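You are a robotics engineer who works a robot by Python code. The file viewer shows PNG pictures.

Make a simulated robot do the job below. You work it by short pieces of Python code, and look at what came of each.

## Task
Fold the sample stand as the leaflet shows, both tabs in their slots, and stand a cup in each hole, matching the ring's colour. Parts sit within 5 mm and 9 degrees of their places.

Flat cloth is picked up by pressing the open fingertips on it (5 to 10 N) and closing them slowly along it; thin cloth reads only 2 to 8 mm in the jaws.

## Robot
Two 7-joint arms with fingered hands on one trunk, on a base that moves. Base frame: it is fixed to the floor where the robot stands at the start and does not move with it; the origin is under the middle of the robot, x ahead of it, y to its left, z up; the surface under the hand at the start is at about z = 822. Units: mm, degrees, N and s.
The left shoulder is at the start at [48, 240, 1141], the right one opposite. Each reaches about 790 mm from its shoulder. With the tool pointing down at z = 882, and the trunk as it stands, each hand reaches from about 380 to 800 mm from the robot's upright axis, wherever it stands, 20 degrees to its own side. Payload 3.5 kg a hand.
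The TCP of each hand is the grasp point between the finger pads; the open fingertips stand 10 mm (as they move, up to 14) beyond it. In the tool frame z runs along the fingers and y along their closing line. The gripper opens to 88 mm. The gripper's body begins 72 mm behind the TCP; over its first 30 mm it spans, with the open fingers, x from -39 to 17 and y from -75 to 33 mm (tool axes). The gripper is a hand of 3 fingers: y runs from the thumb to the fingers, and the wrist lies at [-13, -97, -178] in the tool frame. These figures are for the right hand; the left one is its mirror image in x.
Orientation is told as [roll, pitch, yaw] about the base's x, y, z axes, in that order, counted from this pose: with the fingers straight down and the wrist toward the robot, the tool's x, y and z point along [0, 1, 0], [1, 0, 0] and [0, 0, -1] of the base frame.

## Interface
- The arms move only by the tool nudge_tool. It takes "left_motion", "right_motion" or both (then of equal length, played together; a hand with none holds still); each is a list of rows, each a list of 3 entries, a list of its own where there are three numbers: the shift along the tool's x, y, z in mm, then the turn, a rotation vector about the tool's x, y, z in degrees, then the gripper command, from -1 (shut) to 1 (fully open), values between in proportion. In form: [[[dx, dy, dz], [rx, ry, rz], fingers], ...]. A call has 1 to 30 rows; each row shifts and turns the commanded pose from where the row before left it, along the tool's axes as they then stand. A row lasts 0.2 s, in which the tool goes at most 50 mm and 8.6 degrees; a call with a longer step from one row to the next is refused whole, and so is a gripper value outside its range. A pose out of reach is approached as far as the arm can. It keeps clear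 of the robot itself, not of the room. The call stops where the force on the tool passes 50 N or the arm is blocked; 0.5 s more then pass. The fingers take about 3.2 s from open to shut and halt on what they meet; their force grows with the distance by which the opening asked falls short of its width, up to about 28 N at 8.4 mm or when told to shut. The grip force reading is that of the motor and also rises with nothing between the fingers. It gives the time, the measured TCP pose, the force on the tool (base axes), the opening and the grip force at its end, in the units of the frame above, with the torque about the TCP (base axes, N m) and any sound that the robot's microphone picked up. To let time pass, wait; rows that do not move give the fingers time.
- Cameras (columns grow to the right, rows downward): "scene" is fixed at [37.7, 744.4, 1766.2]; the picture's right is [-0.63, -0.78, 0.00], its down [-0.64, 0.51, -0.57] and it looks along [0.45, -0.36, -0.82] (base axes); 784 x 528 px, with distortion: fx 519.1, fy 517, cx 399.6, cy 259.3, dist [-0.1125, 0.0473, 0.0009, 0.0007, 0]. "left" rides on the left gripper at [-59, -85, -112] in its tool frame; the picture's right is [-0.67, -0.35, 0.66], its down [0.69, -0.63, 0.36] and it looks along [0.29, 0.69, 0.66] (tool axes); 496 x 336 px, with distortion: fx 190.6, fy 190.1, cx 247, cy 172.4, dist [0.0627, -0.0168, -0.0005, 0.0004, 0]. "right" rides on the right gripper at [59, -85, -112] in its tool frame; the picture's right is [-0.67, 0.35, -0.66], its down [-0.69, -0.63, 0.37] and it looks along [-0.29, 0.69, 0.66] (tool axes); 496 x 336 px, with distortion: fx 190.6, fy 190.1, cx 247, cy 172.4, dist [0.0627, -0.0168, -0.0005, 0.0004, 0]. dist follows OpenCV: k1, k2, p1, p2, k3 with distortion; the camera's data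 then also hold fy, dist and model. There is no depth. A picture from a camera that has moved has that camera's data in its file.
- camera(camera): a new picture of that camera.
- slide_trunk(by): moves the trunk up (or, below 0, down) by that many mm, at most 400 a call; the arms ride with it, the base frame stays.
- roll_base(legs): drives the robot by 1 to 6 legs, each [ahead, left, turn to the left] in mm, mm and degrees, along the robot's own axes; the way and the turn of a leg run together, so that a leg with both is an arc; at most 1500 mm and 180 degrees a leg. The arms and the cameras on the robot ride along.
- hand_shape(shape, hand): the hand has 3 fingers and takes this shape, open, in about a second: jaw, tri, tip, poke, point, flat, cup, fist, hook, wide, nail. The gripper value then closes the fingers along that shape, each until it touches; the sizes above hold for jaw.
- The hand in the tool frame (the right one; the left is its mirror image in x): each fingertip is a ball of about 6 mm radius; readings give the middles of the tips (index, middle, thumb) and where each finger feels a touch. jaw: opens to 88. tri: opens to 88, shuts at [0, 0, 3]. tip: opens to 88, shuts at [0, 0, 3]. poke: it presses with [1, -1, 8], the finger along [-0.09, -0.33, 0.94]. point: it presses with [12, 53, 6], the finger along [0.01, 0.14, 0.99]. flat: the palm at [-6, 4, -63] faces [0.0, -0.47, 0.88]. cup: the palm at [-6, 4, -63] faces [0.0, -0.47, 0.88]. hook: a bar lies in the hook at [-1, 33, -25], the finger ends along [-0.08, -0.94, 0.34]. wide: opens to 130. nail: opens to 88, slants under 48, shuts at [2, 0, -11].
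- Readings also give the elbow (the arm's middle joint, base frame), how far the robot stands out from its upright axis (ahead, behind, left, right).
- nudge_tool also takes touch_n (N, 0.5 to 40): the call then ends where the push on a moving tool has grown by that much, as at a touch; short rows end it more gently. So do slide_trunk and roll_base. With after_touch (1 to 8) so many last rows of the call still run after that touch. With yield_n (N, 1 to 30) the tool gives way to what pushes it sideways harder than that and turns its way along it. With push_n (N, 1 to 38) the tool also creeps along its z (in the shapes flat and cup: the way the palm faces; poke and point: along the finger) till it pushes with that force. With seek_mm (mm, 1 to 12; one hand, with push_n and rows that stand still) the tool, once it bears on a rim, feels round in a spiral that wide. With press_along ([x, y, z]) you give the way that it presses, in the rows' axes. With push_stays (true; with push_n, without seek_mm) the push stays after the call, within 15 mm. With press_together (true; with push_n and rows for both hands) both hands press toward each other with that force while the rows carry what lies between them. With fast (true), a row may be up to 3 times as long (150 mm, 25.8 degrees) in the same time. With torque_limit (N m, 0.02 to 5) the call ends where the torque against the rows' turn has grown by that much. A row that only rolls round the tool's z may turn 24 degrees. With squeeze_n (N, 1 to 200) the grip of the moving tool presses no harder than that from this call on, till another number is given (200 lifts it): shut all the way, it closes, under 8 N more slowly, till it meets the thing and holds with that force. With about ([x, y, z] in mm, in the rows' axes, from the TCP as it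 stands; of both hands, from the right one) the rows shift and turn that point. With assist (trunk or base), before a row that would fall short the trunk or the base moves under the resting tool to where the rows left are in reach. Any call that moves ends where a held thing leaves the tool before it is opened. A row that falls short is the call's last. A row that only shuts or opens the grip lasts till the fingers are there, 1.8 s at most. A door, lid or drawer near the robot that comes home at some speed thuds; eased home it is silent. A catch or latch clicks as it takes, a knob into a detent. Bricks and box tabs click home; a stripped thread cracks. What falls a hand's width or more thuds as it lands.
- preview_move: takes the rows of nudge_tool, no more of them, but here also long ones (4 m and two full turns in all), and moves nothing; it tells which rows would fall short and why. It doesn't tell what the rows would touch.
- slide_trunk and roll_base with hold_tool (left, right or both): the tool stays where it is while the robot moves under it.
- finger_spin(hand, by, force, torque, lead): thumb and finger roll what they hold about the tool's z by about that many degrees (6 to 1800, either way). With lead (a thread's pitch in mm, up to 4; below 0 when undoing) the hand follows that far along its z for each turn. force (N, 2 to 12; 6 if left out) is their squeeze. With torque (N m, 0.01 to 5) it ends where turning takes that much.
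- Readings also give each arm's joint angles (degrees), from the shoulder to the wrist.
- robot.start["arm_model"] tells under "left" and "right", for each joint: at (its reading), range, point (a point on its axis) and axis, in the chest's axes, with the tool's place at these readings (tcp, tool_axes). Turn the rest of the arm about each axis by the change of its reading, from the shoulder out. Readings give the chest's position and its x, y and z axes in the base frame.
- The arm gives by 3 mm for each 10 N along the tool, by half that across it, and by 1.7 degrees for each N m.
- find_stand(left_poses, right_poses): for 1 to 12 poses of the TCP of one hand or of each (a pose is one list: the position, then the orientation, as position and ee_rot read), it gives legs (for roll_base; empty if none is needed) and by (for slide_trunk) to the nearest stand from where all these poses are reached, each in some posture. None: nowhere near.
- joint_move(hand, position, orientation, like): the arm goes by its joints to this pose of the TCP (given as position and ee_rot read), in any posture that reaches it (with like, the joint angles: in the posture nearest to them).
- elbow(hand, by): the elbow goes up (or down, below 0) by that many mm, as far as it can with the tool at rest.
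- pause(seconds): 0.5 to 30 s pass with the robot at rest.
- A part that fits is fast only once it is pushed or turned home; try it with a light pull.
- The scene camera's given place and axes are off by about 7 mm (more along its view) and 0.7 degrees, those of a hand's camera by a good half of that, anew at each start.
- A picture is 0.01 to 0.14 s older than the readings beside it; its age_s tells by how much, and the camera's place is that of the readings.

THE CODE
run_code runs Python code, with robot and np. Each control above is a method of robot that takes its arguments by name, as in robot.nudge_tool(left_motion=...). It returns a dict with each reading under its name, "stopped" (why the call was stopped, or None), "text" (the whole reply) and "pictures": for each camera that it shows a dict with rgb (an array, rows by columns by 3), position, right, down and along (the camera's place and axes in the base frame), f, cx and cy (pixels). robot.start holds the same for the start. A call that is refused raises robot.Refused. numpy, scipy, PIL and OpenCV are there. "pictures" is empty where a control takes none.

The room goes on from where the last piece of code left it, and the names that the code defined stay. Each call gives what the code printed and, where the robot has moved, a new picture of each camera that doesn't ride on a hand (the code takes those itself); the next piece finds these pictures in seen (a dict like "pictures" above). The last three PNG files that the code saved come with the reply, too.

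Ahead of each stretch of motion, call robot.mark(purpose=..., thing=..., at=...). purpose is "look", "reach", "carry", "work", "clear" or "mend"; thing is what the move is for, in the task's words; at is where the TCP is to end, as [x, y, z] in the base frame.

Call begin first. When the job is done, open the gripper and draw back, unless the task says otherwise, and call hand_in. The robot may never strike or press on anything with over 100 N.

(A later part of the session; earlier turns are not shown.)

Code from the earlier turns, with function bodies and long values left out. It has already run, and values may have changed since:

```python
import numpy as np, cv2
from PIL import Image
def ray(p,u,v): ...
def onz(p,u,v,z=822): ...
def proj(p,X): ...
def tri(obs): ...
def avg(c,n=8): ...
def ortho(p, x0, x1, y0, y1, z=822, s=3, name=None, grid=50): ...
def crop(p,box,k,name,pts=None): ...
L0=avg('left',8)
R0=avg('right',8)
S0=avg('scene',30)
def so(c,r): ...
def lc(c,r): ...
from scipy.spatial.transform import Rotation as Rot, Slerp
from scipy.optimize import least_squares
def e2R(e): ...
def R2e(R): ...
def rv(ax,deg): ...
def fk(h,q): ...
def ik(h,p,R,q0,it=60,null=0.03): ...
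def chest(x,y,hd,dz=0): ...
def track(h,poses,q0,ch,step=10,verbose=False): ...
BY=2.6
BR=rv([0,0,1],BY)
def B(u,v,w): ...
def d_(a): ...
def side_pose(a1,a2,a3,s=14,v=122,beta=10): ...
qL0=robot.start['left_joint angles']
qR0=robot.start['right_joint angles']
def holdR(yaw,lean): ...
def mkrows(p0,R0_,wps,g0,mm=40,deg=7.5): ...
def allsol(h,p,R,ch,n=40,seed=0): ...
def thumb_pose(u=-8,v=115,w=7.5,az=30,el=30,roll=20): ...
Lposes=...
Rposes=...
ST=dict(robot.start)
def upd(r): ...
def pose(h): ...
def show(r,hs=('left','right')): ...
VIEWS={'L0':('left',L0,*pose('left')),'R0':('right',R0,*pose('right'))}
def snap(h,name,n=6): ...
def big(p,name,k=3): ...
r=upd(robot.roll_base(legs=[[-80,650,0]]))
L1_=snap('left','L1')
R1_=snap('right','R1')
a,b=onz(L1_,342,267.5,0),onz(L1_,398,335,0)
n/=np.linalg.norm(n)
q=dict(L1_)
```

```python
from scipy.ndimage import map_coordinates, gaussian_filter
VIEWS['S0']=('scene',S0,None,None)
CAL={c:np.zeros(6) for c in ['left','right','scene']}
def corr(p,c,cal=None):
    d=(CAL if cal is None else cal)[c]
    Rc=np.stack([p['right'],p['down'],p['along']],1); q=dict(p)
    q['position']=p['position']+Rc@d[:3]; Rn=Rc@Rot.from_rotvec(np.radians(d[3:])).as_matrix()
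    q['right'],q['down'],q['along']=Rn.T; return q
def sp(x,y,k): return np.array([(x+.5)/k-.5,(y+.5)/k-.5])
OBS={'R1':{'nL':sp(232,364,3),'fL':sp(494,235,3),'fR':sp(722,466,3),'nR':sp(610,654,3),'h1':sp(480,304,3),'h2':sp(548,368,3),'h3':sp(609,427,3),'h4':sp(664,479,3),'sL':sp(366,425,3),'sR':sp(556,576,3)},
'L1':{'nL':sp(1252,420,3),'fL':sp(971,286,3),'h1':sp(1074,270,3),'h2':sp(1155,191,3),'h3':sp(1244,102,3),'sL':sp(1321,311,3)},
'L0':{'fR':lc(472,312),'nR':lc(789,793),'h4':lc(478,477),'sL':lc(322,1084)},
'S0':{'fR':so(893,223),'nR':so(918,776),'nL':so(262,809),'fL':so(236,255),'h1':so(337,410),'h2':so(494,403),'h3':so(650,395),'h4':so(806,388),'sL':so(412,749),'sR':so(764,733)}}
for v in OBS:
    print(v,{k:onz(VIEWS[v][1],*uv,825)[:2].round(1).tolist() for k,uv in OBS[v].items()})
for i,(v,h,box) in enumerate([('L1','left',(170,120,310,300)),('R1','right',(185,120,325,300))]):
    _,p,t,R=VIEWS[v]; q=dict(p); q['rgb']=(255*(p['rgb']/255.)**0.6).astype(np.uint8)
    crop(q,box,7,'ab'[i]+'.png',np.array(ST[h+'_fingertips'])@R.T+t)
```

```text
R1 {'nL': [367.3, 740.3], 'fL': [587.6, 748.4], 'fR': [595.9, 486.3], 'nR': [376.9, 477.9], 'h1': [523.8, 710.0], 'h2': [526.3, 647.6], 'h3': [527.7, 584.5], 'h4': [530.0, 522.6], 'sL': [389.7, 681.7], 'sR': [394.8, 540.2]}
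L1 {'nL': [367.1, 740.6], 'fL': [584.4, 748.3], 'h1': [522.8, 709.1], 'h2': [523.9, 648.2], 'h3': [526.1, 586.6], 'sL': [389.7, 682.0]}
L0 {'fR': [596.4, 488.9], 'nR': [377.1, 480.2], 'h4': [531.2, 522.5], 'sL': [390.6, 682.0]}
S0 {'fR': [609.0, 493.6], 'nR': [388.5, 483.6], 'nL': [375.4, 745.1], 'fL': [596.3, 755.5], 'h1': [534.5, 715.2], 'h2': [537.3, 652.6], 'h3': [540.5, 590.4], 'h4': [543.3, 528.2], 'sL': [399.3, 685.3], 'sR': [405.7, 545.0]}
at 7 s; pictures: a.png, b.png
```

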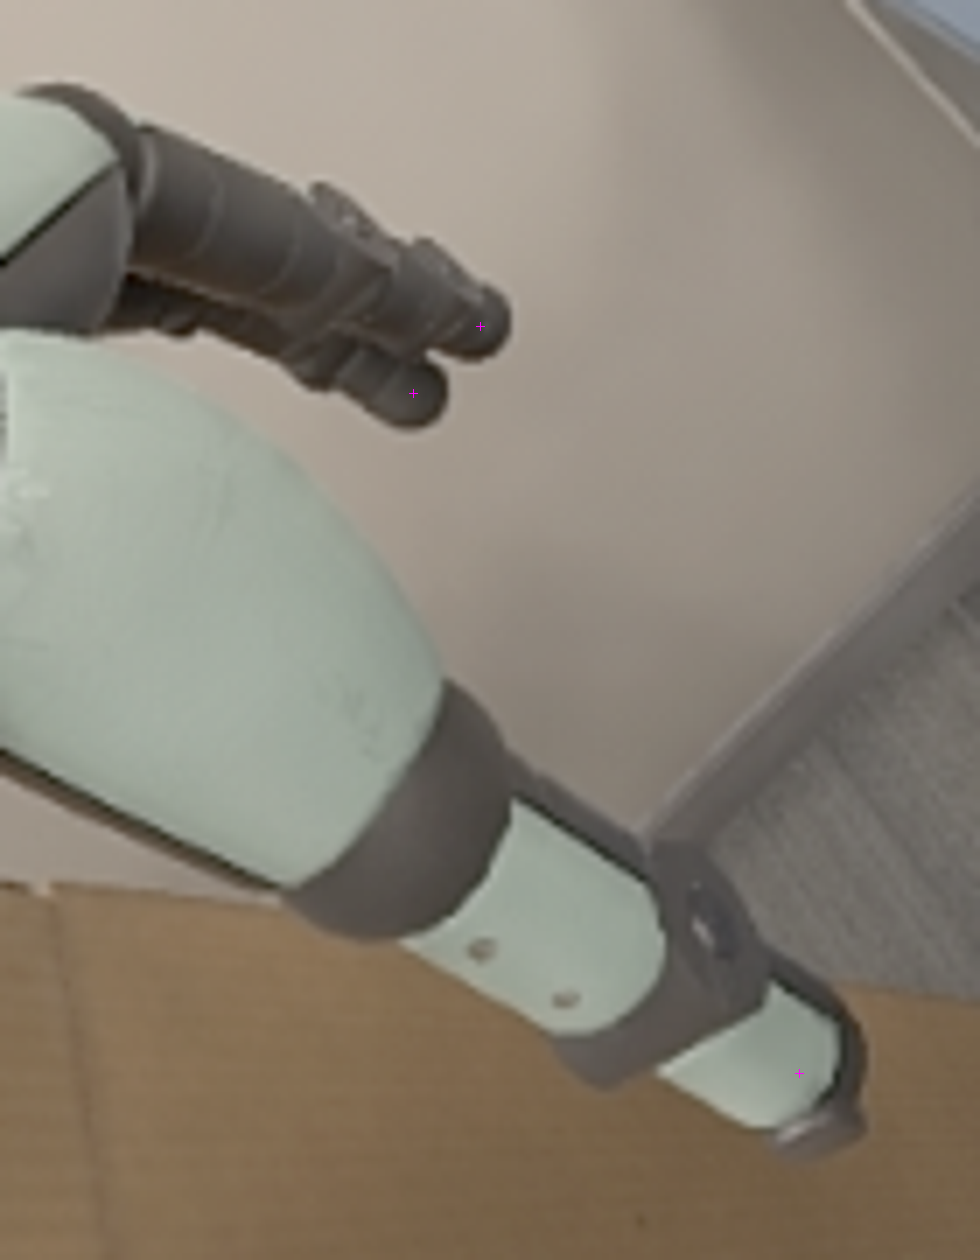

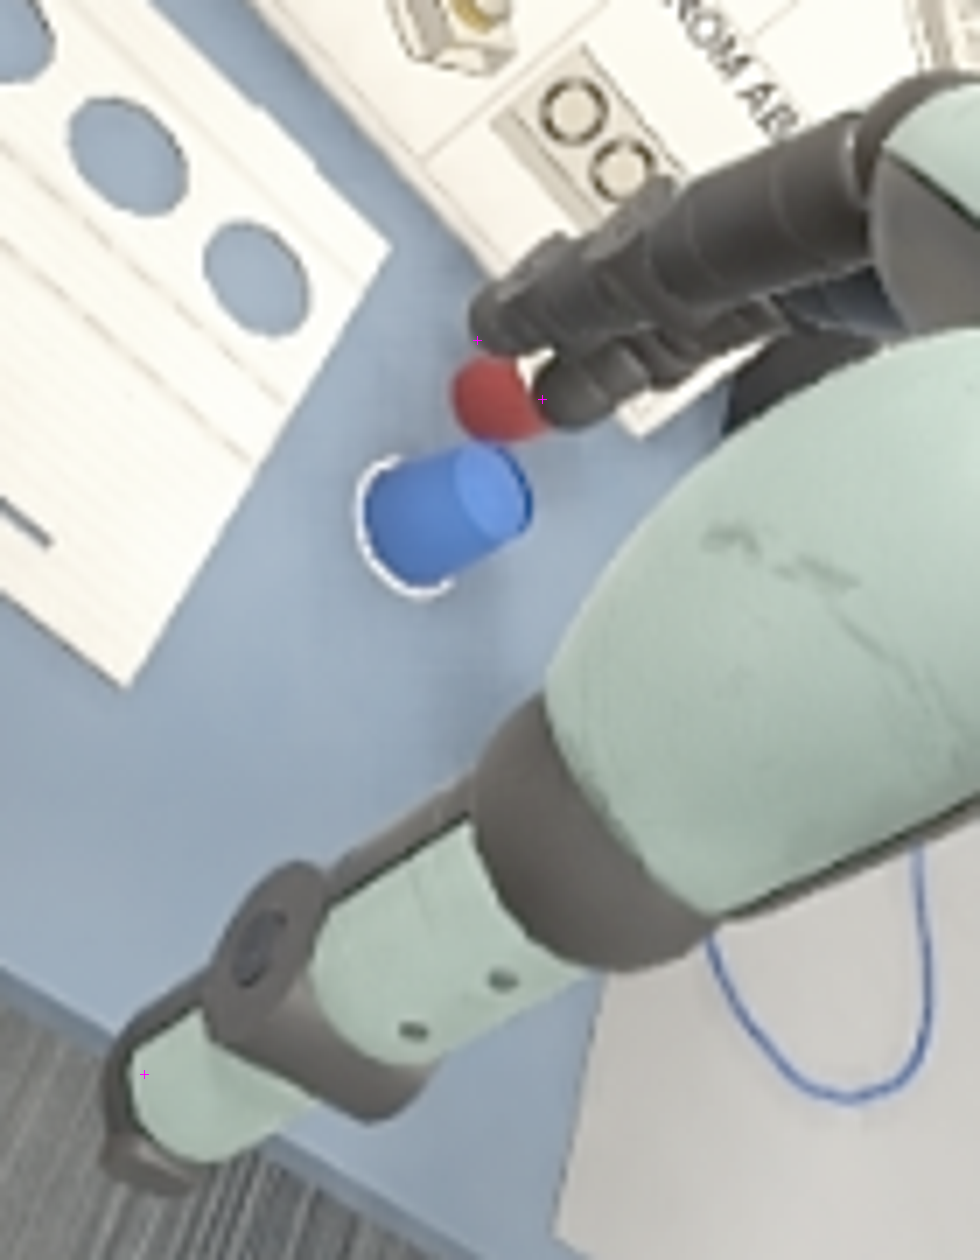

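```python
G=dict(x=463.,y=612.,z=825.,yaw=2.1,W=131.2,un=-90.5,uf=128.5,uh=64.,p=62.4,rh=23.3,us=-70.5,vs=70.5)
GK=list(G)
def gW(g,pts): return np.array([g['x'],g['y'],g['z']])+np.atleast_2d(pts)@rv([0,0,1],g['yaw']).T
def gfeat(g):
    f={'nL':(g['un'],g['W']),'nR':(g['un'],-g['W']),'fL':(g['uf'],g['W']),'fR':(g['uf'],-g['W']),'sL':(g['us'],g['vs']),'sR':(g['us'],-g['vs'])}
    for i in range(4): f['h%d'%(i+1)]=(g['uh'],(1.5-i)*g['p'])
    return {k:gW(g,[*v,0])[0] for k,v in f.items()}
def gedges(g):
    P_=[];N=[]
    for s in np.linspace(.04,.96,24):
        u=g['un']+s*(g['uf']-g['un']); v=(2*s-1)*g['W']
        P_+=[(u,g['W']),(u,-g['W']),(g['un'],v)];N+=[(0,1),(0,-1),(-1,0)]
        if not 46<abs((2*s-1)*131)<95: P_.append((g['uf'],v));N.append((1,0))
    for i in range(4):
        for a in np.arange(0,2*np.pi,2*np.pi/19):
            P_.append((g['uh']+g['rh']*np.cos(a),(1.5-i)*g['p']+g['rh']*np.sin(a)));N.append((-np.cos(a),-np.sin(a)))
    P_=np.c_[P_,np.zeros(len(P_))];N=np.c_[N,np.zeros(len(N))]
    return gW(g,P_),gW(g,P_+np.cross(N,[0,0,1.])*.5),gW(g,P_+N*.5)
def findedges(p,P_,T_,N_,rng=3,ch=0,thr=14):
    im=gaussian_filter(p['rgb'][...,ch].astype(float),.5)
    a,t,n=proj(p,P_),proj(p,T_),proj(p,N_); t=t-a; t/=np.linalg.norm(t,axis=1)[:,None]
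    m=np.c_[t[:,1],-t[:,0]]; m*=np.sign(((n-a)*m).sum(1))[:,None]
    s=np.arange(-rng,rng+.01,.1); Q=a[:,None]+m[:,None]*s[None,:,None]
    I=map_coordinates(im,[Q[...,1],Q[...,0]],order=3); g=-np.gradient(I,.1,axis=1); k=g.argmax(1)
    H,W=im.shape
    ok=(g.max(1)>thr)&(k>2)&(k<len(s)-3)&(a[:,0]>4)&(a[:,0]<W-5)&(a[:,1]>4)&(a[:,1]<H-5)&((P_-p['position'])@p['along']>20)
    return a+m*s[k][:,None],m,ok
TIPOBS=[('L1',[-5.2,49,2.2],np.array([170,120])+sp(476,324,7)),('L1',[9.2,50.2,2.9],np.array([170,120])+sp(411,393,7)),('R1',[5,49,2.2],np.array([185,120])+sp(506,320,7)),('R1',[-9.2,50.3,2.8],np.array([185,120])+sp(570,392,7))]
FLAT=['L0','L1','R1','S0']
def unpack(x):
    return dict(zip(GK,x[:len(GK)])),{c:x[len(GK)+6*i:len(GK)+6*i+6] for i,c in enumerate(['left','right','scene'])},x[len(GK)+18:]
def calib(zprior=(825,3),edges=True):
    global G,CAL
    E={}
    if edges:
        for v in FLAT: E[v]=findedges(corr(VIEWS[v][1],VIEWS[v][0]),*gedges(G),rng=2)
    def res(x):
        g,cal,bias=unpack(x); f=gfeat(g); r=[]
        for v in OBS:
            p=corr(VIEWS[v][1],VIEWS[v][0],cal)
            r+=list((proj(p,[f[k] for k in OBS[v]])-np.array(list(OBS[v].values()))).ravel()/.6)
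        Pe=gedges(g)[0]
        for v,(q,m,ok) in E.items():
            p=corr(VIEWS[v][1],VIEWS[v][0],cal); r+=list((((proj(p,Pe)-q)*m).sum(1)[ok]+bias[['left','right','scene'].index(VIEWS[v][0])])/.6)
        for v,tp,uv in TIPOBS:
            c,p,t,R=VIEWS[v]; r+=list((proj(corr(p,c,cal),R@tp+t)[0]-uv)/.6)
        for c in cal: r+=list(cal[c]/(np.array([3,3,4,.3,.3,.3])*(1.8 if c=='scene' else 1)))
        r.append((g['z']-zprior[0])/zprior[1]); r+=list(bias/.3)
        return np.array(r)
    s=least_squares(res,np.r_[[G[k] for k in GK],CAL['left'],CAL['right'],CAL['scene'],0,0,0],loss='soft_l1')
    G,CAL,b=unpack(s.x); print({k:round(float(v),2) for k,v in G.items()},CAL,b,np.sqrt(np.mean(s.fun**2)).round(2))
calib(edges=False); calib(); calib()
BY=G['yaw']; BR=rv([0,0,1],BY); BO=np.array([G['x'],G['y'],G['z']-1.5])
def curch(): return np.array(ST['chest position']),np.array(ST['chest axes']).T
def check(h,ps,v=True):
    for q,e,pts in track(h,[w[:2] for w in ps],ST[h+'_joint angles'],curch()):
        if v: print(q.round(0).astype(int).tolist(),round(e),'elb',pts[3].round(0).astype(int).tolist(),'wr',pts[5].round(0).astype(int).tolist())
    print(robot.preview_move(**{h+'_motion':mkrows(*pose(h),ps,1,1000,180)})['text'].split('\n')[0])
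Lposes=[thumb_pose(w=50),thumb_pose(),thumb_pose(u=-30,v=160,w=40),side_pose(90,70,0,v=160,beta=10)]+[side_pose(*a,beta=b) for a,b in [((90,70,0),10),((90,78,45),20),((90,82,100),22),((90,90,90),22)]]
Rposes=[(B(u,v,w),e2R([0,0,BY+yw])) for u,v,w,yw in [(108,31,0,0),(50,31,90,0),(-20,31,120,0),(-80,31,95,0),(-110,31,50,0),(-8,31,38,10),(-68,70,38,10),(-68,-70,38,10)]]
check('left',Lposes); check('right',Rposes)
ortho(corr(L1_,'left'),350,650,520,830,G['z'],4,'a.png')
```

```text
{'x': 469.89, 'y': 613.35, 'z': 823.76, 'yaw': 2.13, 'W': 129.83, 'un': -98.66, 'uf': 119.67, 'uh': 56.05, 'p': 62.0, 'rh': 23.3, 'us': -78.38, 'vs': 70.16} {'left': array([-0.08, -0.02, -0.43, -0.1 ,  0.17, -0.1 ]), 'right': array([-4.65,  1.89,  3.35,  0.13,  0.26,  0.06]), 'scene': array([ 0.73,  1.25,  4.78, -0.37,  0.61,  0.31])} [0. 0. 0.] 0.43
{'x': 1115.7, 'y': 635.79, 'z': 823.73, 'yaw': 2.05, 'W': 129.84, 'un': -744.56, 'uf': -526.24, 'uh': -589.48, 'p': 61.96, 'rh': 23.4, 'us': -724.53, 'vs': 69.94} {'left': array([-0.35,  0.43, -0.42,  0.  ,  0.29, -0.14]), 'right': array([-4.39,  1.56,  4.5 ,  0.07,  0.26,  0.07]), 'scene': array([ 0.06,  1.11,  3.84, -0.33,  0.7 ,  0.32])} [0.04 0.05 0.07] 0.35
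{'x': 3521.03, 'y': 721.72, 'z': 823.74, 'yaw': 2.05, 'W': 129.82, 'un': -3151.47, 'uf': -2933.16, 'uh': -2996.36, 'p': 61.97, 'rh': 23.43, 'us': -3131.45, 'vs': 69.94} {'left': array([-0.33,  0.4 , -0.49, -0.  ,  0.29, -0.13]), 'right': array([-4.43,  1.52,  4.34,  0.06,  0.26,  0.07]), 'scene': array([ 0.44,  1.15,  3.86, -0.33,  0.68,  0.33])} [0.05 0.06 0.08] 0.33
[57, 16, -74, 26, 111, -35, 103] 3047 elb [238, 764, 953] wr [455, 706, 775]
[59, 8, -67, 9, 118, -40, 90] 3050 elb [237, 722, 953] wr [456, 709, 767]
[59, 10, -67, 9, 118, -41, 94] 3037 elb [239, 728, 955] wr [460, 720, 772]
[65, 21, -69, 26, 141, -51, 143] 3013 elb [267, 775, 995] wr [514, 726, 857]
[68, 13, -65, 9, 147, -58, 140] 2851 elb [271, 730, 1001] wr [520, 725, 858]
[65, 9, -60, 9, 144, -52, 142] 2862 elb [261, 718, 986] wr [500, 701, 828]
[63, 3, -54, 9, 127, -46, 120] 2918 elb [247, 691, 973] wr [474, 648, 802]
[59, 10, -61, 26, 118, -40, 127] 2923 elb [241, 730, 957] wr [465, 643, 800]
left hand would fall short: row 1, 2, 3, 4, 5, 6, 7, 8, 9, 10, 11 (row 1: the arm is stretched; short by 444.0 mm and 8.0 degrees; no clear posture reaches the last pose from here; with assist the robot looks for a place from which the rows are in reach)
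[65, 8, -75, 22, -82, 41, -143] 3125 elb [256, 310, 978] wr [481, 397, 822]
[69, 1, -70, 5, -77, 47, -155] 3106 elb [255, 353, 992] wr [492, 398, 836]
[70, 1, -70, 5, -77, 47, -155] 3021 elb [258, 353, 996] wr [498, 398, 845]
[70, 1, -70, 5, -77, 46, -154] 2951 elb [257, 354, 995] wr [497, 398, 844]
[69, 1, -70, 5, -77, 46, -154] 2907 elb [254, 354, 991] wr [491, 400, 835]
[66, 8, -74, 22, -82, 42, -143] 3003 elb [258, 311, 982] wr [486, 400, 830]
[66, 8, -74, 22, -82, 41, -144] 2977 elb [257, 314, 981] wr [483, 406, 829]
[68, 1, -68, 5, -77, 46, -163] 2948 elb [254, 352, 990] wr [490, 396, 832]
right hand would fall short: row 1, 2, 3, 4, 5, 6, 7, 8, 9, 10, 11 (row 1: the arm is stretched; short by 486.0 mm and 0.0 degrees; no clear posture reaches the last pose from here; with assist the robot looks for a place from which the rows are in reach)
at 7 s; pictures: scene, a.png
```

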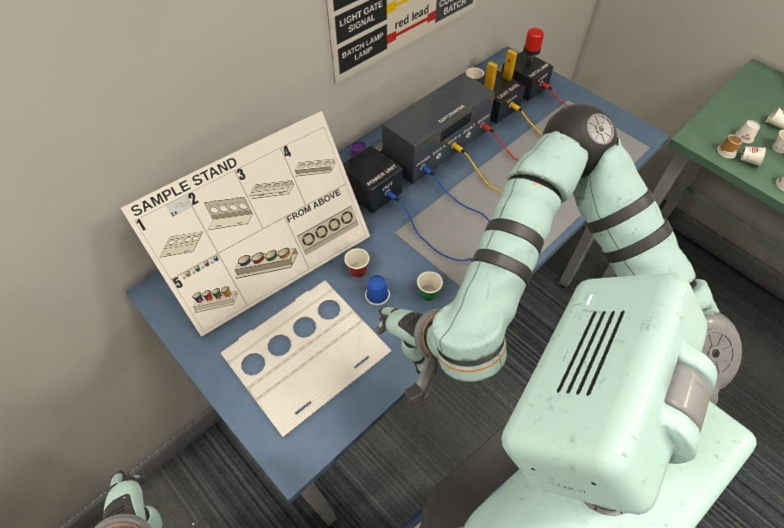

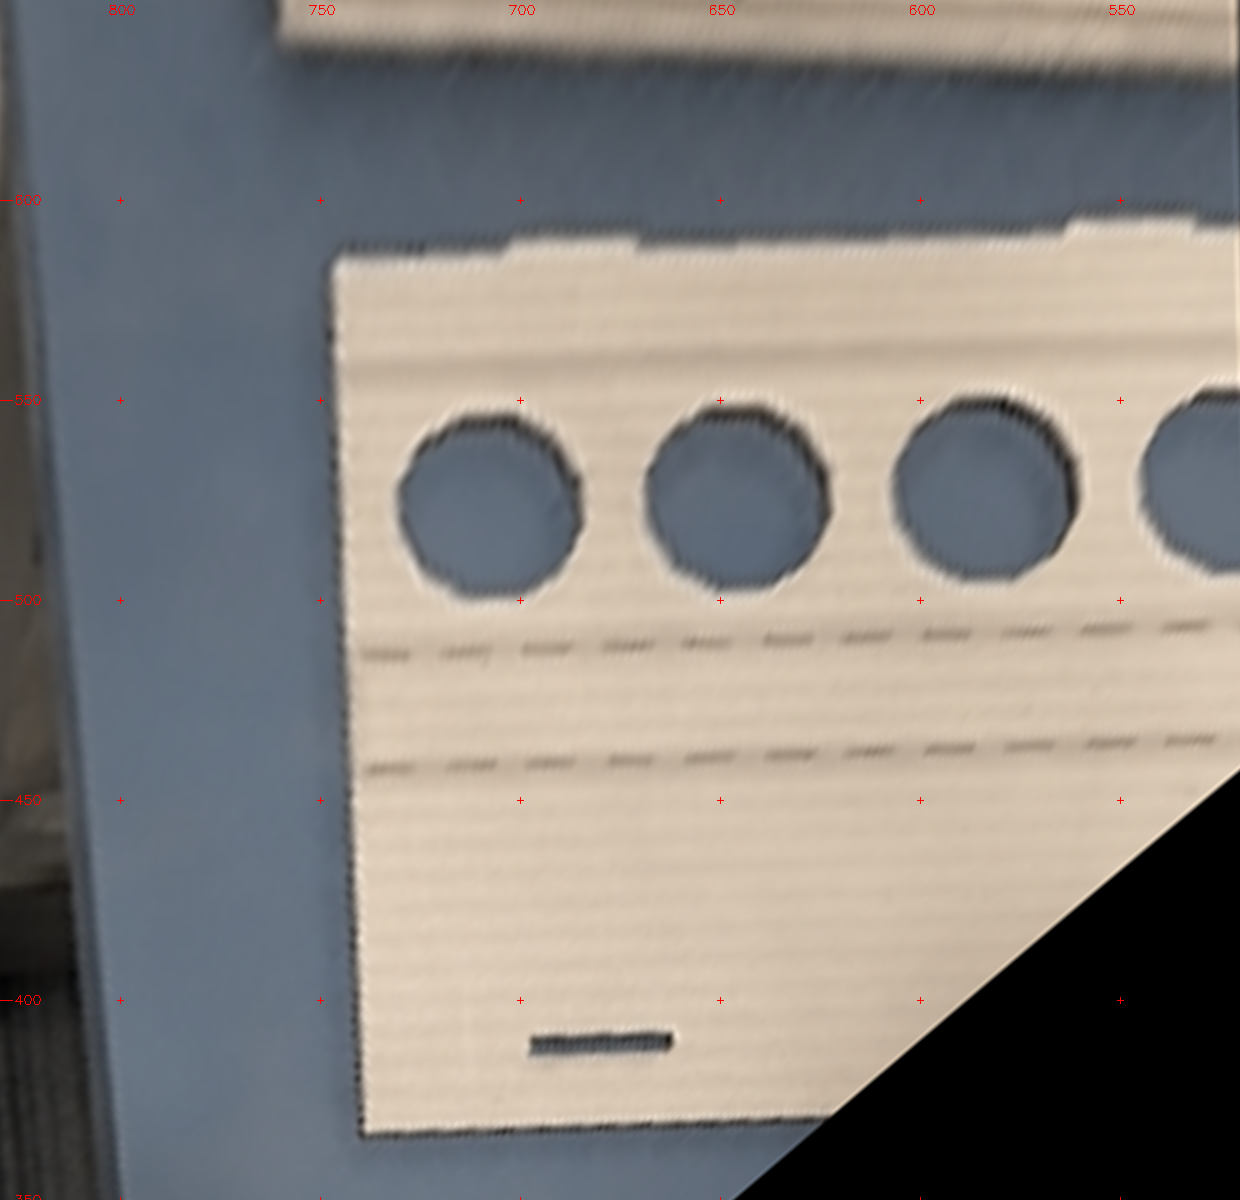

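```python
def regauge():
    global BY,BR,BO
    s=G['un']+91.0; o=gW(G,[s,0,0])[0]; G['x'],G['y']=o[:2]
    for k in ['un','uf','uh','us']: G[k]-=s
    BY=G['yaw']; BR=rv([0,0,1],BY); BO=np.array([G['x'],G['y'],G['z']-1.5]); print({k:round(float(v),2) for k,v in G.items()})
regauge()
GK.remove('un')
def unpack(x):
    return dict(zip(GK,x[:len(GK)]),un=-91.),{c:x[len(GK)+6*i:len(GK)+6*i+6] for i,c in enumerate(['left','right','scene'])},x[len(GK)+18:]
L1,L2,L3=28.4,71,28
def toB(X): return (np.array(X)-BO)@BR
Lposes=[thumb_pose(w=50),thumb_pose(),thumb_pose(u=-30,v=160,w=40),side_pose(90,70,0,v=160,beta=10)]+[side_pose(*a,beta=b) for a,b in [((90,70,0),10),((90,78,45),20),((90,82,100),22),((90,90,90),22)]]
Rposes=[(B(u,v,w),e2R([0,0,BY+yw])) for u,v,w,yw in [(108,31,0,0),(50,31,90,0),(-20,31,120,0),(-80,31,95,0),(-110,31,50,0),(-8,31,38,10),(-68,70,38,10),(-68,-70,38,10)]]
check('left',Lposes); check('right',Rposes)
```

```text
{'x': 462.51, 'y': 612.41, 'z': 823.74, 'yaw': 2.05, 'W': 129.82, 'un': -91.0, 'uf': 127.3, 'uh': 64.1, 'p': 61.97, 'rh': 23.43, 'us': -70.98, 'vs': 69.94}
[13, 34, -5, 105, 57, -32, 51] 0 elb [51, 912, 891] wr [328, 849, 938]
[13, 34, -9, 99, 59, -22, 43] 0 elb [48, 914, 891] wr [328, 849, 895]
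[8, 44, -6, 105, 67, -22, 45] 0 elb [24, 957, 921] wr [304, 893, 928]
[37, 61, -33, 76, 161, -113, 139] 4 elb [141, 987, 1018] wr [421, 948, 965]
[38, 58, -34, 81, 158, -107, 141] 0 elb [147, 979, 1010] wr [422, 910, 965]
[20, 51, -12, 97, 122, -86, 96] 0 elb [81, 975, 956] wr [359, 902, 966]
[4, 25, 9, 104, 105, -66, 29] 0 elb [-1, 881, 867] wr [284, 898, 898]
[4, 25, 8, 102, 105, -66, 30] 0 elb [-1, 881, 867] wr [284, 898, 892]
every row is in reach
[92, -17, -105, 5, -111, 55, -141] 18 elb [233, 463, 1069] wr [463, 619, 997]
[99, -20, -97, 5, -102, 87, -169] 91 elb [225, 483, 1098] wr [448, 657, 1050]
[-57, -20, -144, 5, -148, 76, -169] 1068 elb [-253, 428, 1024] wr [-468, 554, 881]
[99, 16, -70, 88, -142, 104, -121] 585 elb [310, 326, 1160] wr [329, 612, 1176]
[106, 9, -98, 96, -151, 92, -91] 0 elb [300, 368, 1175] wr [255, 623, 1050]
[107, 10, -105, 76, -136, 64, -103] 0 elb [301, 365, 1175] wr [361, 610, 1038]
[113, 3, -107, 81, -135, 68, -92] 0 elb [284, 406, 1193] wr [300, 647, 1038]
[114, 25, -116, 108, -148, 63, -79] 0 elb [304, 298, 1235] wr [305, 507, 1038]
right hand would fall short: row 1 (row 1: the arm would meet the robot's body; short by 14.0 mm and 0.0 degrees; another posture of the arm reaches the last pose; with assist the robot looks for a place from which the rows are in reach)
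at 7 s; pictures: scene
```

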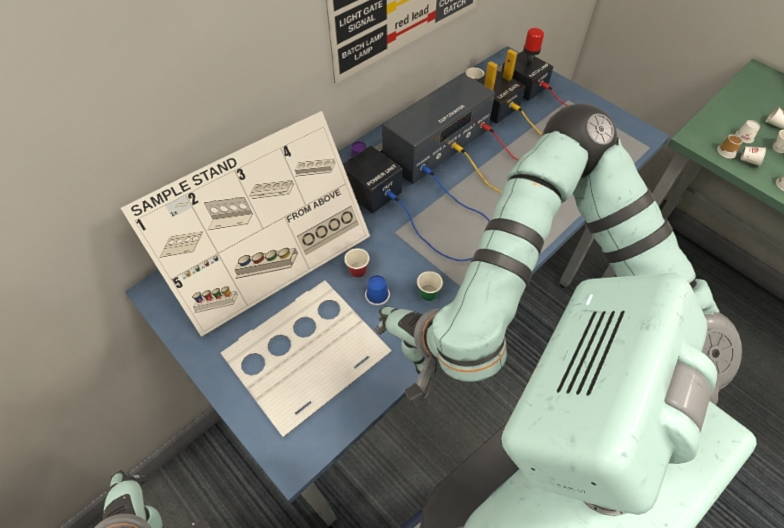

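```python
for sh in [(45,0,0),(65,0,0)]:
    c,A=curch(); print(sh)
    for h,ps in [('left',Lposes),('right',Rposes)]:
        for q,e,pts in track(h,ps,ST[h+'_joint angles'],(c+sh,A)): print(q.round(0).astype(int).tolist(),round(e),pts[3].round(0).astype(int).tolist())
        print(robot.preview_move(**{h+'_motion':mkrows(*pose(h),[(p-sh,R) for p,R in ps],1,1000,180)})['text'].split('\n')[0][:150])
```

```text
(45, 0, 0)
[5, 31, -1, 114, 57, -35, 50] 0 [52, 904, 879]
[4, 31, -5, 107, 59, -26, 41] 0 [46, 905, 880]
[-1, 41, -1, 113, 67, -25, 42] 0 [23, 950, 912]
[29, 67, -32, 88, 161, -104, 135] 0 [148, 1011, 1030]
[30, 65, -33, 92, 156, -99, 138] 0 [156, 1004, 1020]
[11, 56, -12, 107, 121, -80, 95] 0 [87, 996, 969]
[-5, 27, 8, 111, 107, -62, 27] 0 [-3, 892, 875]
[-5, 27, 7, 110, 106, -62, 28] 0 [-2, 892, 875]
every row is in reach
[100, -4, -109, 42, -123, 59, -114] 0 [322, 416, 1117]
[117, 8, -108, 73, -123, 67, -100] 0 [332, 388, 1222]
[125, 12, -107, 90, -124, 73, -89] 0 [319, 384, 1271]
[127, 8, -107, 100, -129, 75, -76] 0 [310, 401, 1275]
[125, 2, -111, 102, -133, 76, -67] 0 [306, 425, 1251]
[118, 7, -115, 86, -131, 59, -85] 0 [330, 392, 1222]
[121, 0, -112, 89, -132, 65, -79] 0 [310, 430, 1226]
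[121, 21, -121, 116, -150, 64, -66] 0 [338, 329, 1261]
every row is in reach
(65, 0, 0)
[1, 29, 1, 117, 58, -37, 49] 0 [51, 898, 876]
[0, 30, -3, 111, 60, -27, 39] 0 [45, 900, 877]
[-5, 40, 1, 116, 69, -26, 40] 0 [22, 945, 910]
[25, 70, -30, 93, 160, -102, 134] 0 [152, 1019, 1035]
[27, 67, -32, 97, 156, -96, 137] 0 [160, 1012, 1024]
[7, 58, -11, 111, 121, -77, 95] 0 [90, 1002, 975]
[-8, 27, 8, 114, 107, -61, 26] 0 [-3, 894, 879]
[-8, 28, 7, 113, 107, -61, 27] 0 [-3, 894, 879]
every row is in reach
[102, -1, -110, 51, -126, 61, -106] 0 [348, 408, 1131]
[118, 9, -109, 78, -125, 69, -96] 0 [350, 387, 1231]
[127, 11, -106, 94, -125, 74, -86] 0 [335, 387, 1278]
[129, 7, -107, 103, -129, 77, -74] 0 [325, 407, 1279]
[127, 1, -110, 104, -134, 77, -64] 0 [320, 433, 1255]
[119, 6, -115, 90, -133, 60, -81] 0 [346, 397, 1230]
[123, -1, -112, 92, -133, 67, -76] 0 [325, 437, 1232]
[123, 19, -121, 119, -151, 66, -62] 0 [354, 340, 1266]
every row is in reach
at 7 s; pictures: scene
```

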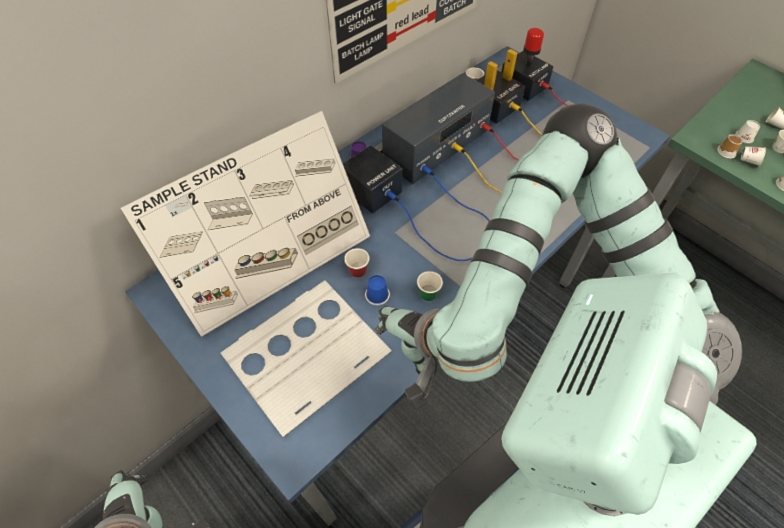

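```python
robot.mark(purpose='reach',thing='sample stand',at=[356,919,1066])
r=upd(robot.roll_base(legs=[[55,-3,0]])); print(r['stopped'],r['robot x, y, heading'],r['left_elbow'])
if not r['stopped']:
    upd(robot.hand_shape(shape='tip',hand='left'))
    r=upd(robot.hand_shape(shape='nail',hand='right')); show(r)
    def gam(p,g=.65):
        q=dict(p); q['rgb']=(255*(p['rgb']/255.)**g).astype(np.uint8); return q
    big(gam(snap('left','L2')),'a.png',3); big(snap('right','R2'),'b.png',3)
```

```text
None [-6.4, 509.1, 0.2] [25.6, 1049.0, 1120.8]
t 10.8 stopped: None
left ('position', [354.8, 920.1, 1065.6]) ('ee_rot', [-0.1, 0.1, 0.3]) ('force', [-0.4, 0.0, 1.1]) ('ft_torque', [0.01, 0.0, -0.01]) ('width', 85.7) ('gripper_force', 0.1) ('fingertips', [[0.3, 47.9, 1.7], [7.7, -3.9, -40.0], [0.1, -50.5, 1.1]]) ('joint angles', [-13.9, 81.8, 48.7, 129.6, 113.9, -100.2, 61.5])
right ('position', [332.7, 533.8, 1065.4]) ('ee_rot', [-0.1, 0.1, 0.3]) ('force', [-1.2, -0.3, -0.1]) ('ft_torque', [-0.01, -0.02, 0.0]) ('width', 86.0) ('gripper_force', 0.1) ('fingertips', [[0.5, 47.3, 1.7], [-6.7, -3.3, -35.5], [-0.1, -50.0, 0.9]]) ('joint angles', [127.0, 37.3, -81.5, 129.1, -131.5, 106.9, -93.9])
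   stops so far : 1
at 11 s; pictures: scene, a.png, b.png
```

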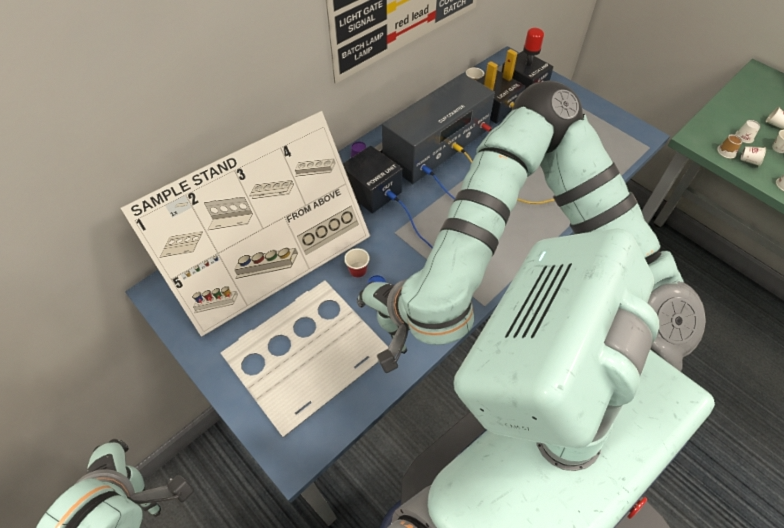

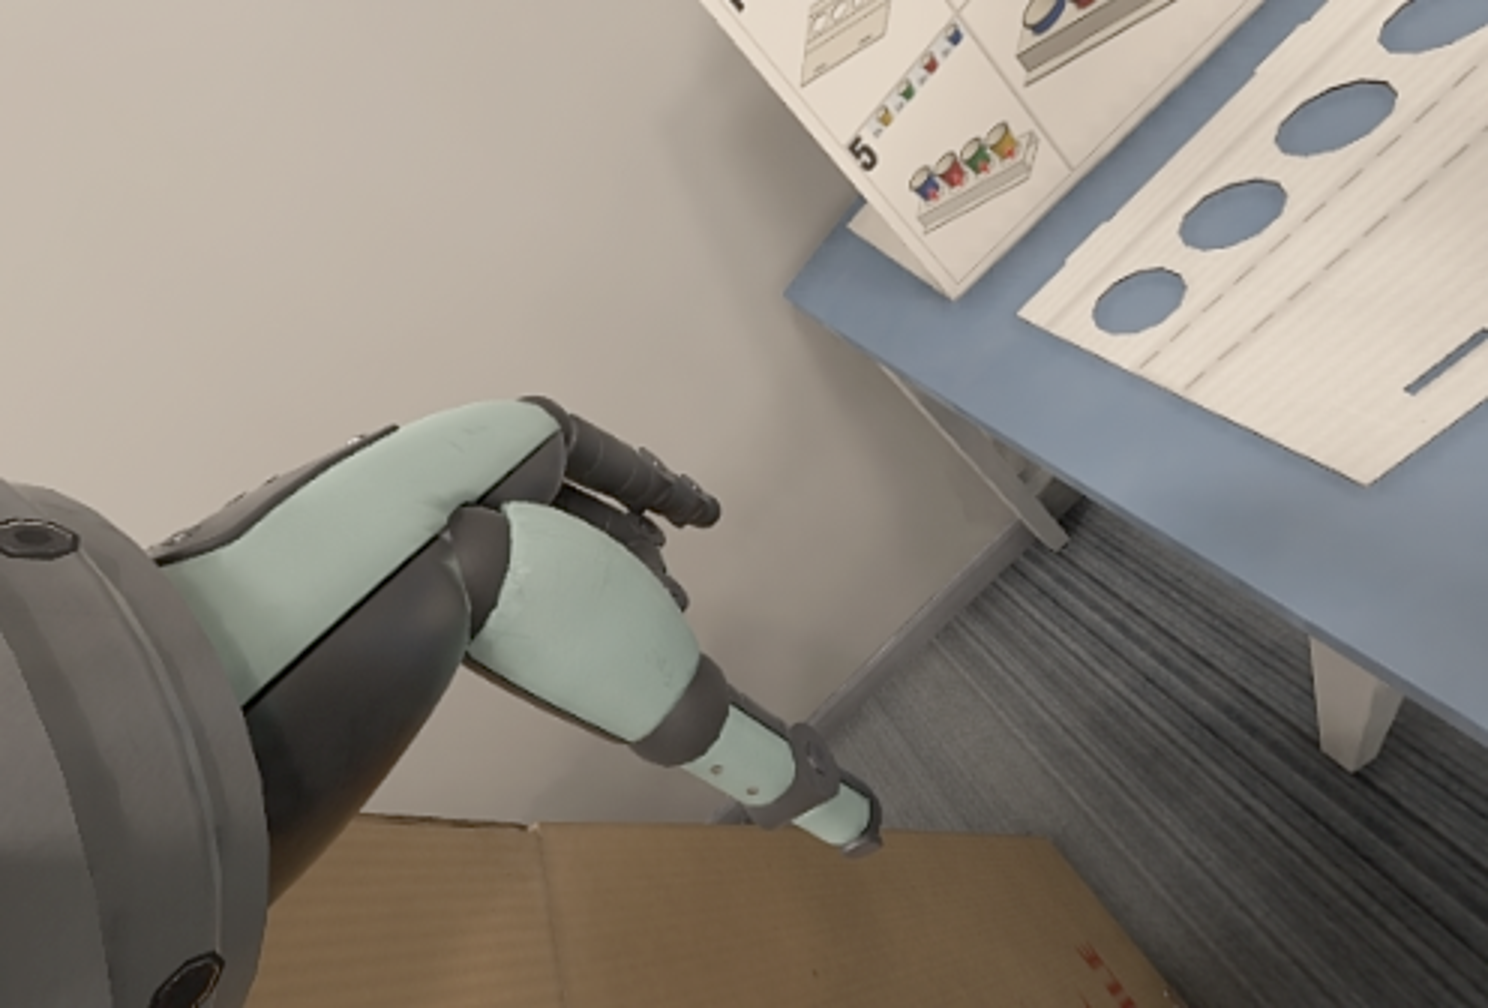

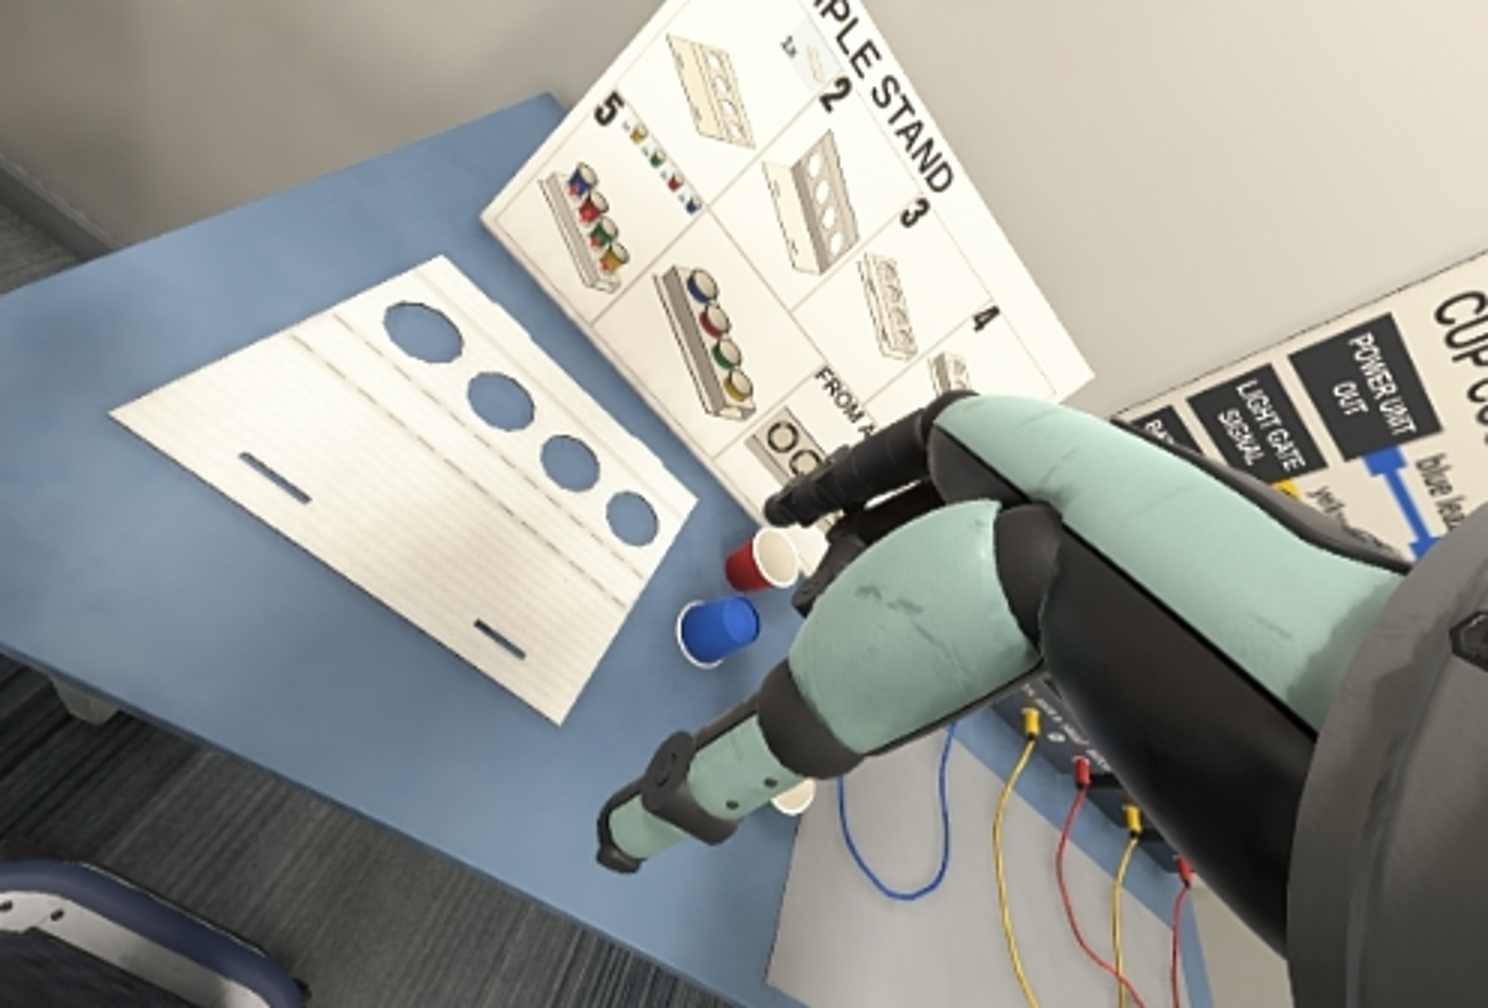

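```python
from scipy.ndimage import gaussian_filter1d
GR={'left':1.,'right':1.}
def gop(mm): return float(np.clip(mm/44-1,-1,1))
def dense(h,wps,mm,deg,start=None,smooth=0):
    p0,R0_=start or pose(h); ps=[p0]+[np.array(w[0],float) for w in wps]; Rs=Rot.from_matrix([R0_]+[w[1] for w in wps])
    gs=[GR[h]]
    for w in wps: gs.append(w[2] if len(w)>2 else gs[-1])
    c=np.r_[0,np.cumsum([max(np.linalg.norm(ps[i+1]-ps[i])/mm,np.degrees((Rs[i].inv()*Rs[i+1]).magnitude())/deg,1e-3) for i in range(len(wps))])]
    s=np.linspace(0,c[-1],401); P_=np.stack([np.interp(s,c,np.array(ps)[:,k]) for k in range(3)],1)
    if smooth:
        ext=np.r_[2*P_[0]-P_[:0:-1],P_,2*P_[-1]-P_[-2::-1]]; P_=gaussian_filter1d(ext,smooth*400/c[-1],axis=0)[400:801]
    return c[-1],P_,Slerp(c,Rs)(np.clip(s,0,c[-1])),np.array(gs)[np.clip(np.searchsorted(c,s),1,len(wps))]
CMD={}
def plan(left=None,right=None,mm=40,deg=7.,n=None,ease=True,smooth=0,start={},hold=0):
    D={h:dense(h,w,mm,deg,start.get(h),smooth) for h,w in [('left',left),('right',right)] if w}
    n=n or int(np.ceil(max(d[0] for d in D.values())+(1 if ease else 0)))
    wts=np.ones(n)
    if ease and n>2: wts[0]=wts[-1]=.5
    idx=np.round(np.r_[0,np.cumsum(wts)]/wts.sum()*400).astype(int); out={}
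    for h,(c,P_,Rs,gs) in D.items():
        out[h+'_motion']=[[Rs[a].inv().apply(P_[b]-P_[a]).tolist(),np.degrees((Rs[a].inv()*Rs[b]).as_rotvec()).tolist(),float(gs[b])] for a,b in zip(idx[:-1],idx[1:])]+[[[0,0,0],[0,0,0],float(gs[-1])]]*hold
    return out
def move(left=None,right=None,mm=40,deg=7.,n=None,ease=True,smooth=0,start={},hold=0,force=False,**kw):
    rows=plan(left,right,mm,deg,n,ease,smooth,start,hold)
    t=robot.preview_move(**rows)['text']
    if 'every row is in reach' not in t and not force: raise RuntimeError(t[:400])
    r=upd(robot.nudge_tool(**rows,**kw))
    for h,w in [('left',left),('right',right)]:
        if w: GR[h]=rows[h+'_motion'][-1][2]; CMD[h]=(np.array(w[-1][0],float),w[-1][1]) if not r['stopped'] else pose(h)
    return r
def tips(h): t,R=pose(h); return np.array(ST[h+'_fingertips'])@R.T+t
RN=e2R([0,0,BY])
pl=thumb_pose(u=-9,v=117,w=28,el=28)
robot.mark(purpose='reach',thing='sample stand',at=pl[0].tolist())
r=move(left=[pl],right=[(B(107,31,32),RN,gop(48))]); show(r); print(r['left_elbow'],toB(tips('left')),toB(tips('right')))
big(gam(snap('left','L3')),'a.png',3); big(snap('right','R3'),'b.png',3)
```

```text
t 14.1 stopped: None
left ('position', [494.5, 746.4, 866.5]) ('ee_rot', [-60.2, -17.3, 22.1]) ('force', [0.3, 0.2, -0.5]) ('ft_torque', [-0.02, 0.01, 0.02]) ('width', 85.7) ('gripper_force', 0.0) ('fingertips', [[0.3, 47.9, 1.7], [7.7, -3.9, -40.0], [0.1, -50.5, 1.1]]) ('joint angles', [1.7, 24.4, 3.0, 112.5, 66.2, -35.6, 35.6])
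right ('position', [569.9, 648.1, 856.8]) ('ee_rot', [0.0, 0.3, 1.9]) ('force', [-0.3, 0.3, 0.0]) ('ft_torque', [-0.01, 0.01, 0.0]) ('width', 48.7) ('gripper_force', 0.2) ('fingertips', [[0.5, 30.4, -11.0], [-7.1, -3.2, -40.1], [0.6, -31.3, -9.7]]) ('joint angles', [99.3, 2.3, -95.6, 52.9, -138.4, 71.2, -115.5])
   left joints allow a turn about the tool's z of : [0.0, -100.0]
   right joints allow a turn about the tool's z of : [20.0, -40.0]
   stops so far : 1
[40.1, 876.1, 866.4] [[ 80.48 147.31  57.45]
 [ 16.35 166.34  55.7 ]
 [ -8.05 115.44  28.63]] [[139.05  32.25  45.4 ]
 [105.59  24.74  74.67]
 [ 77.35  32.51  44.42]]
at 14 s; pictures: scene, a.png, b.png
```

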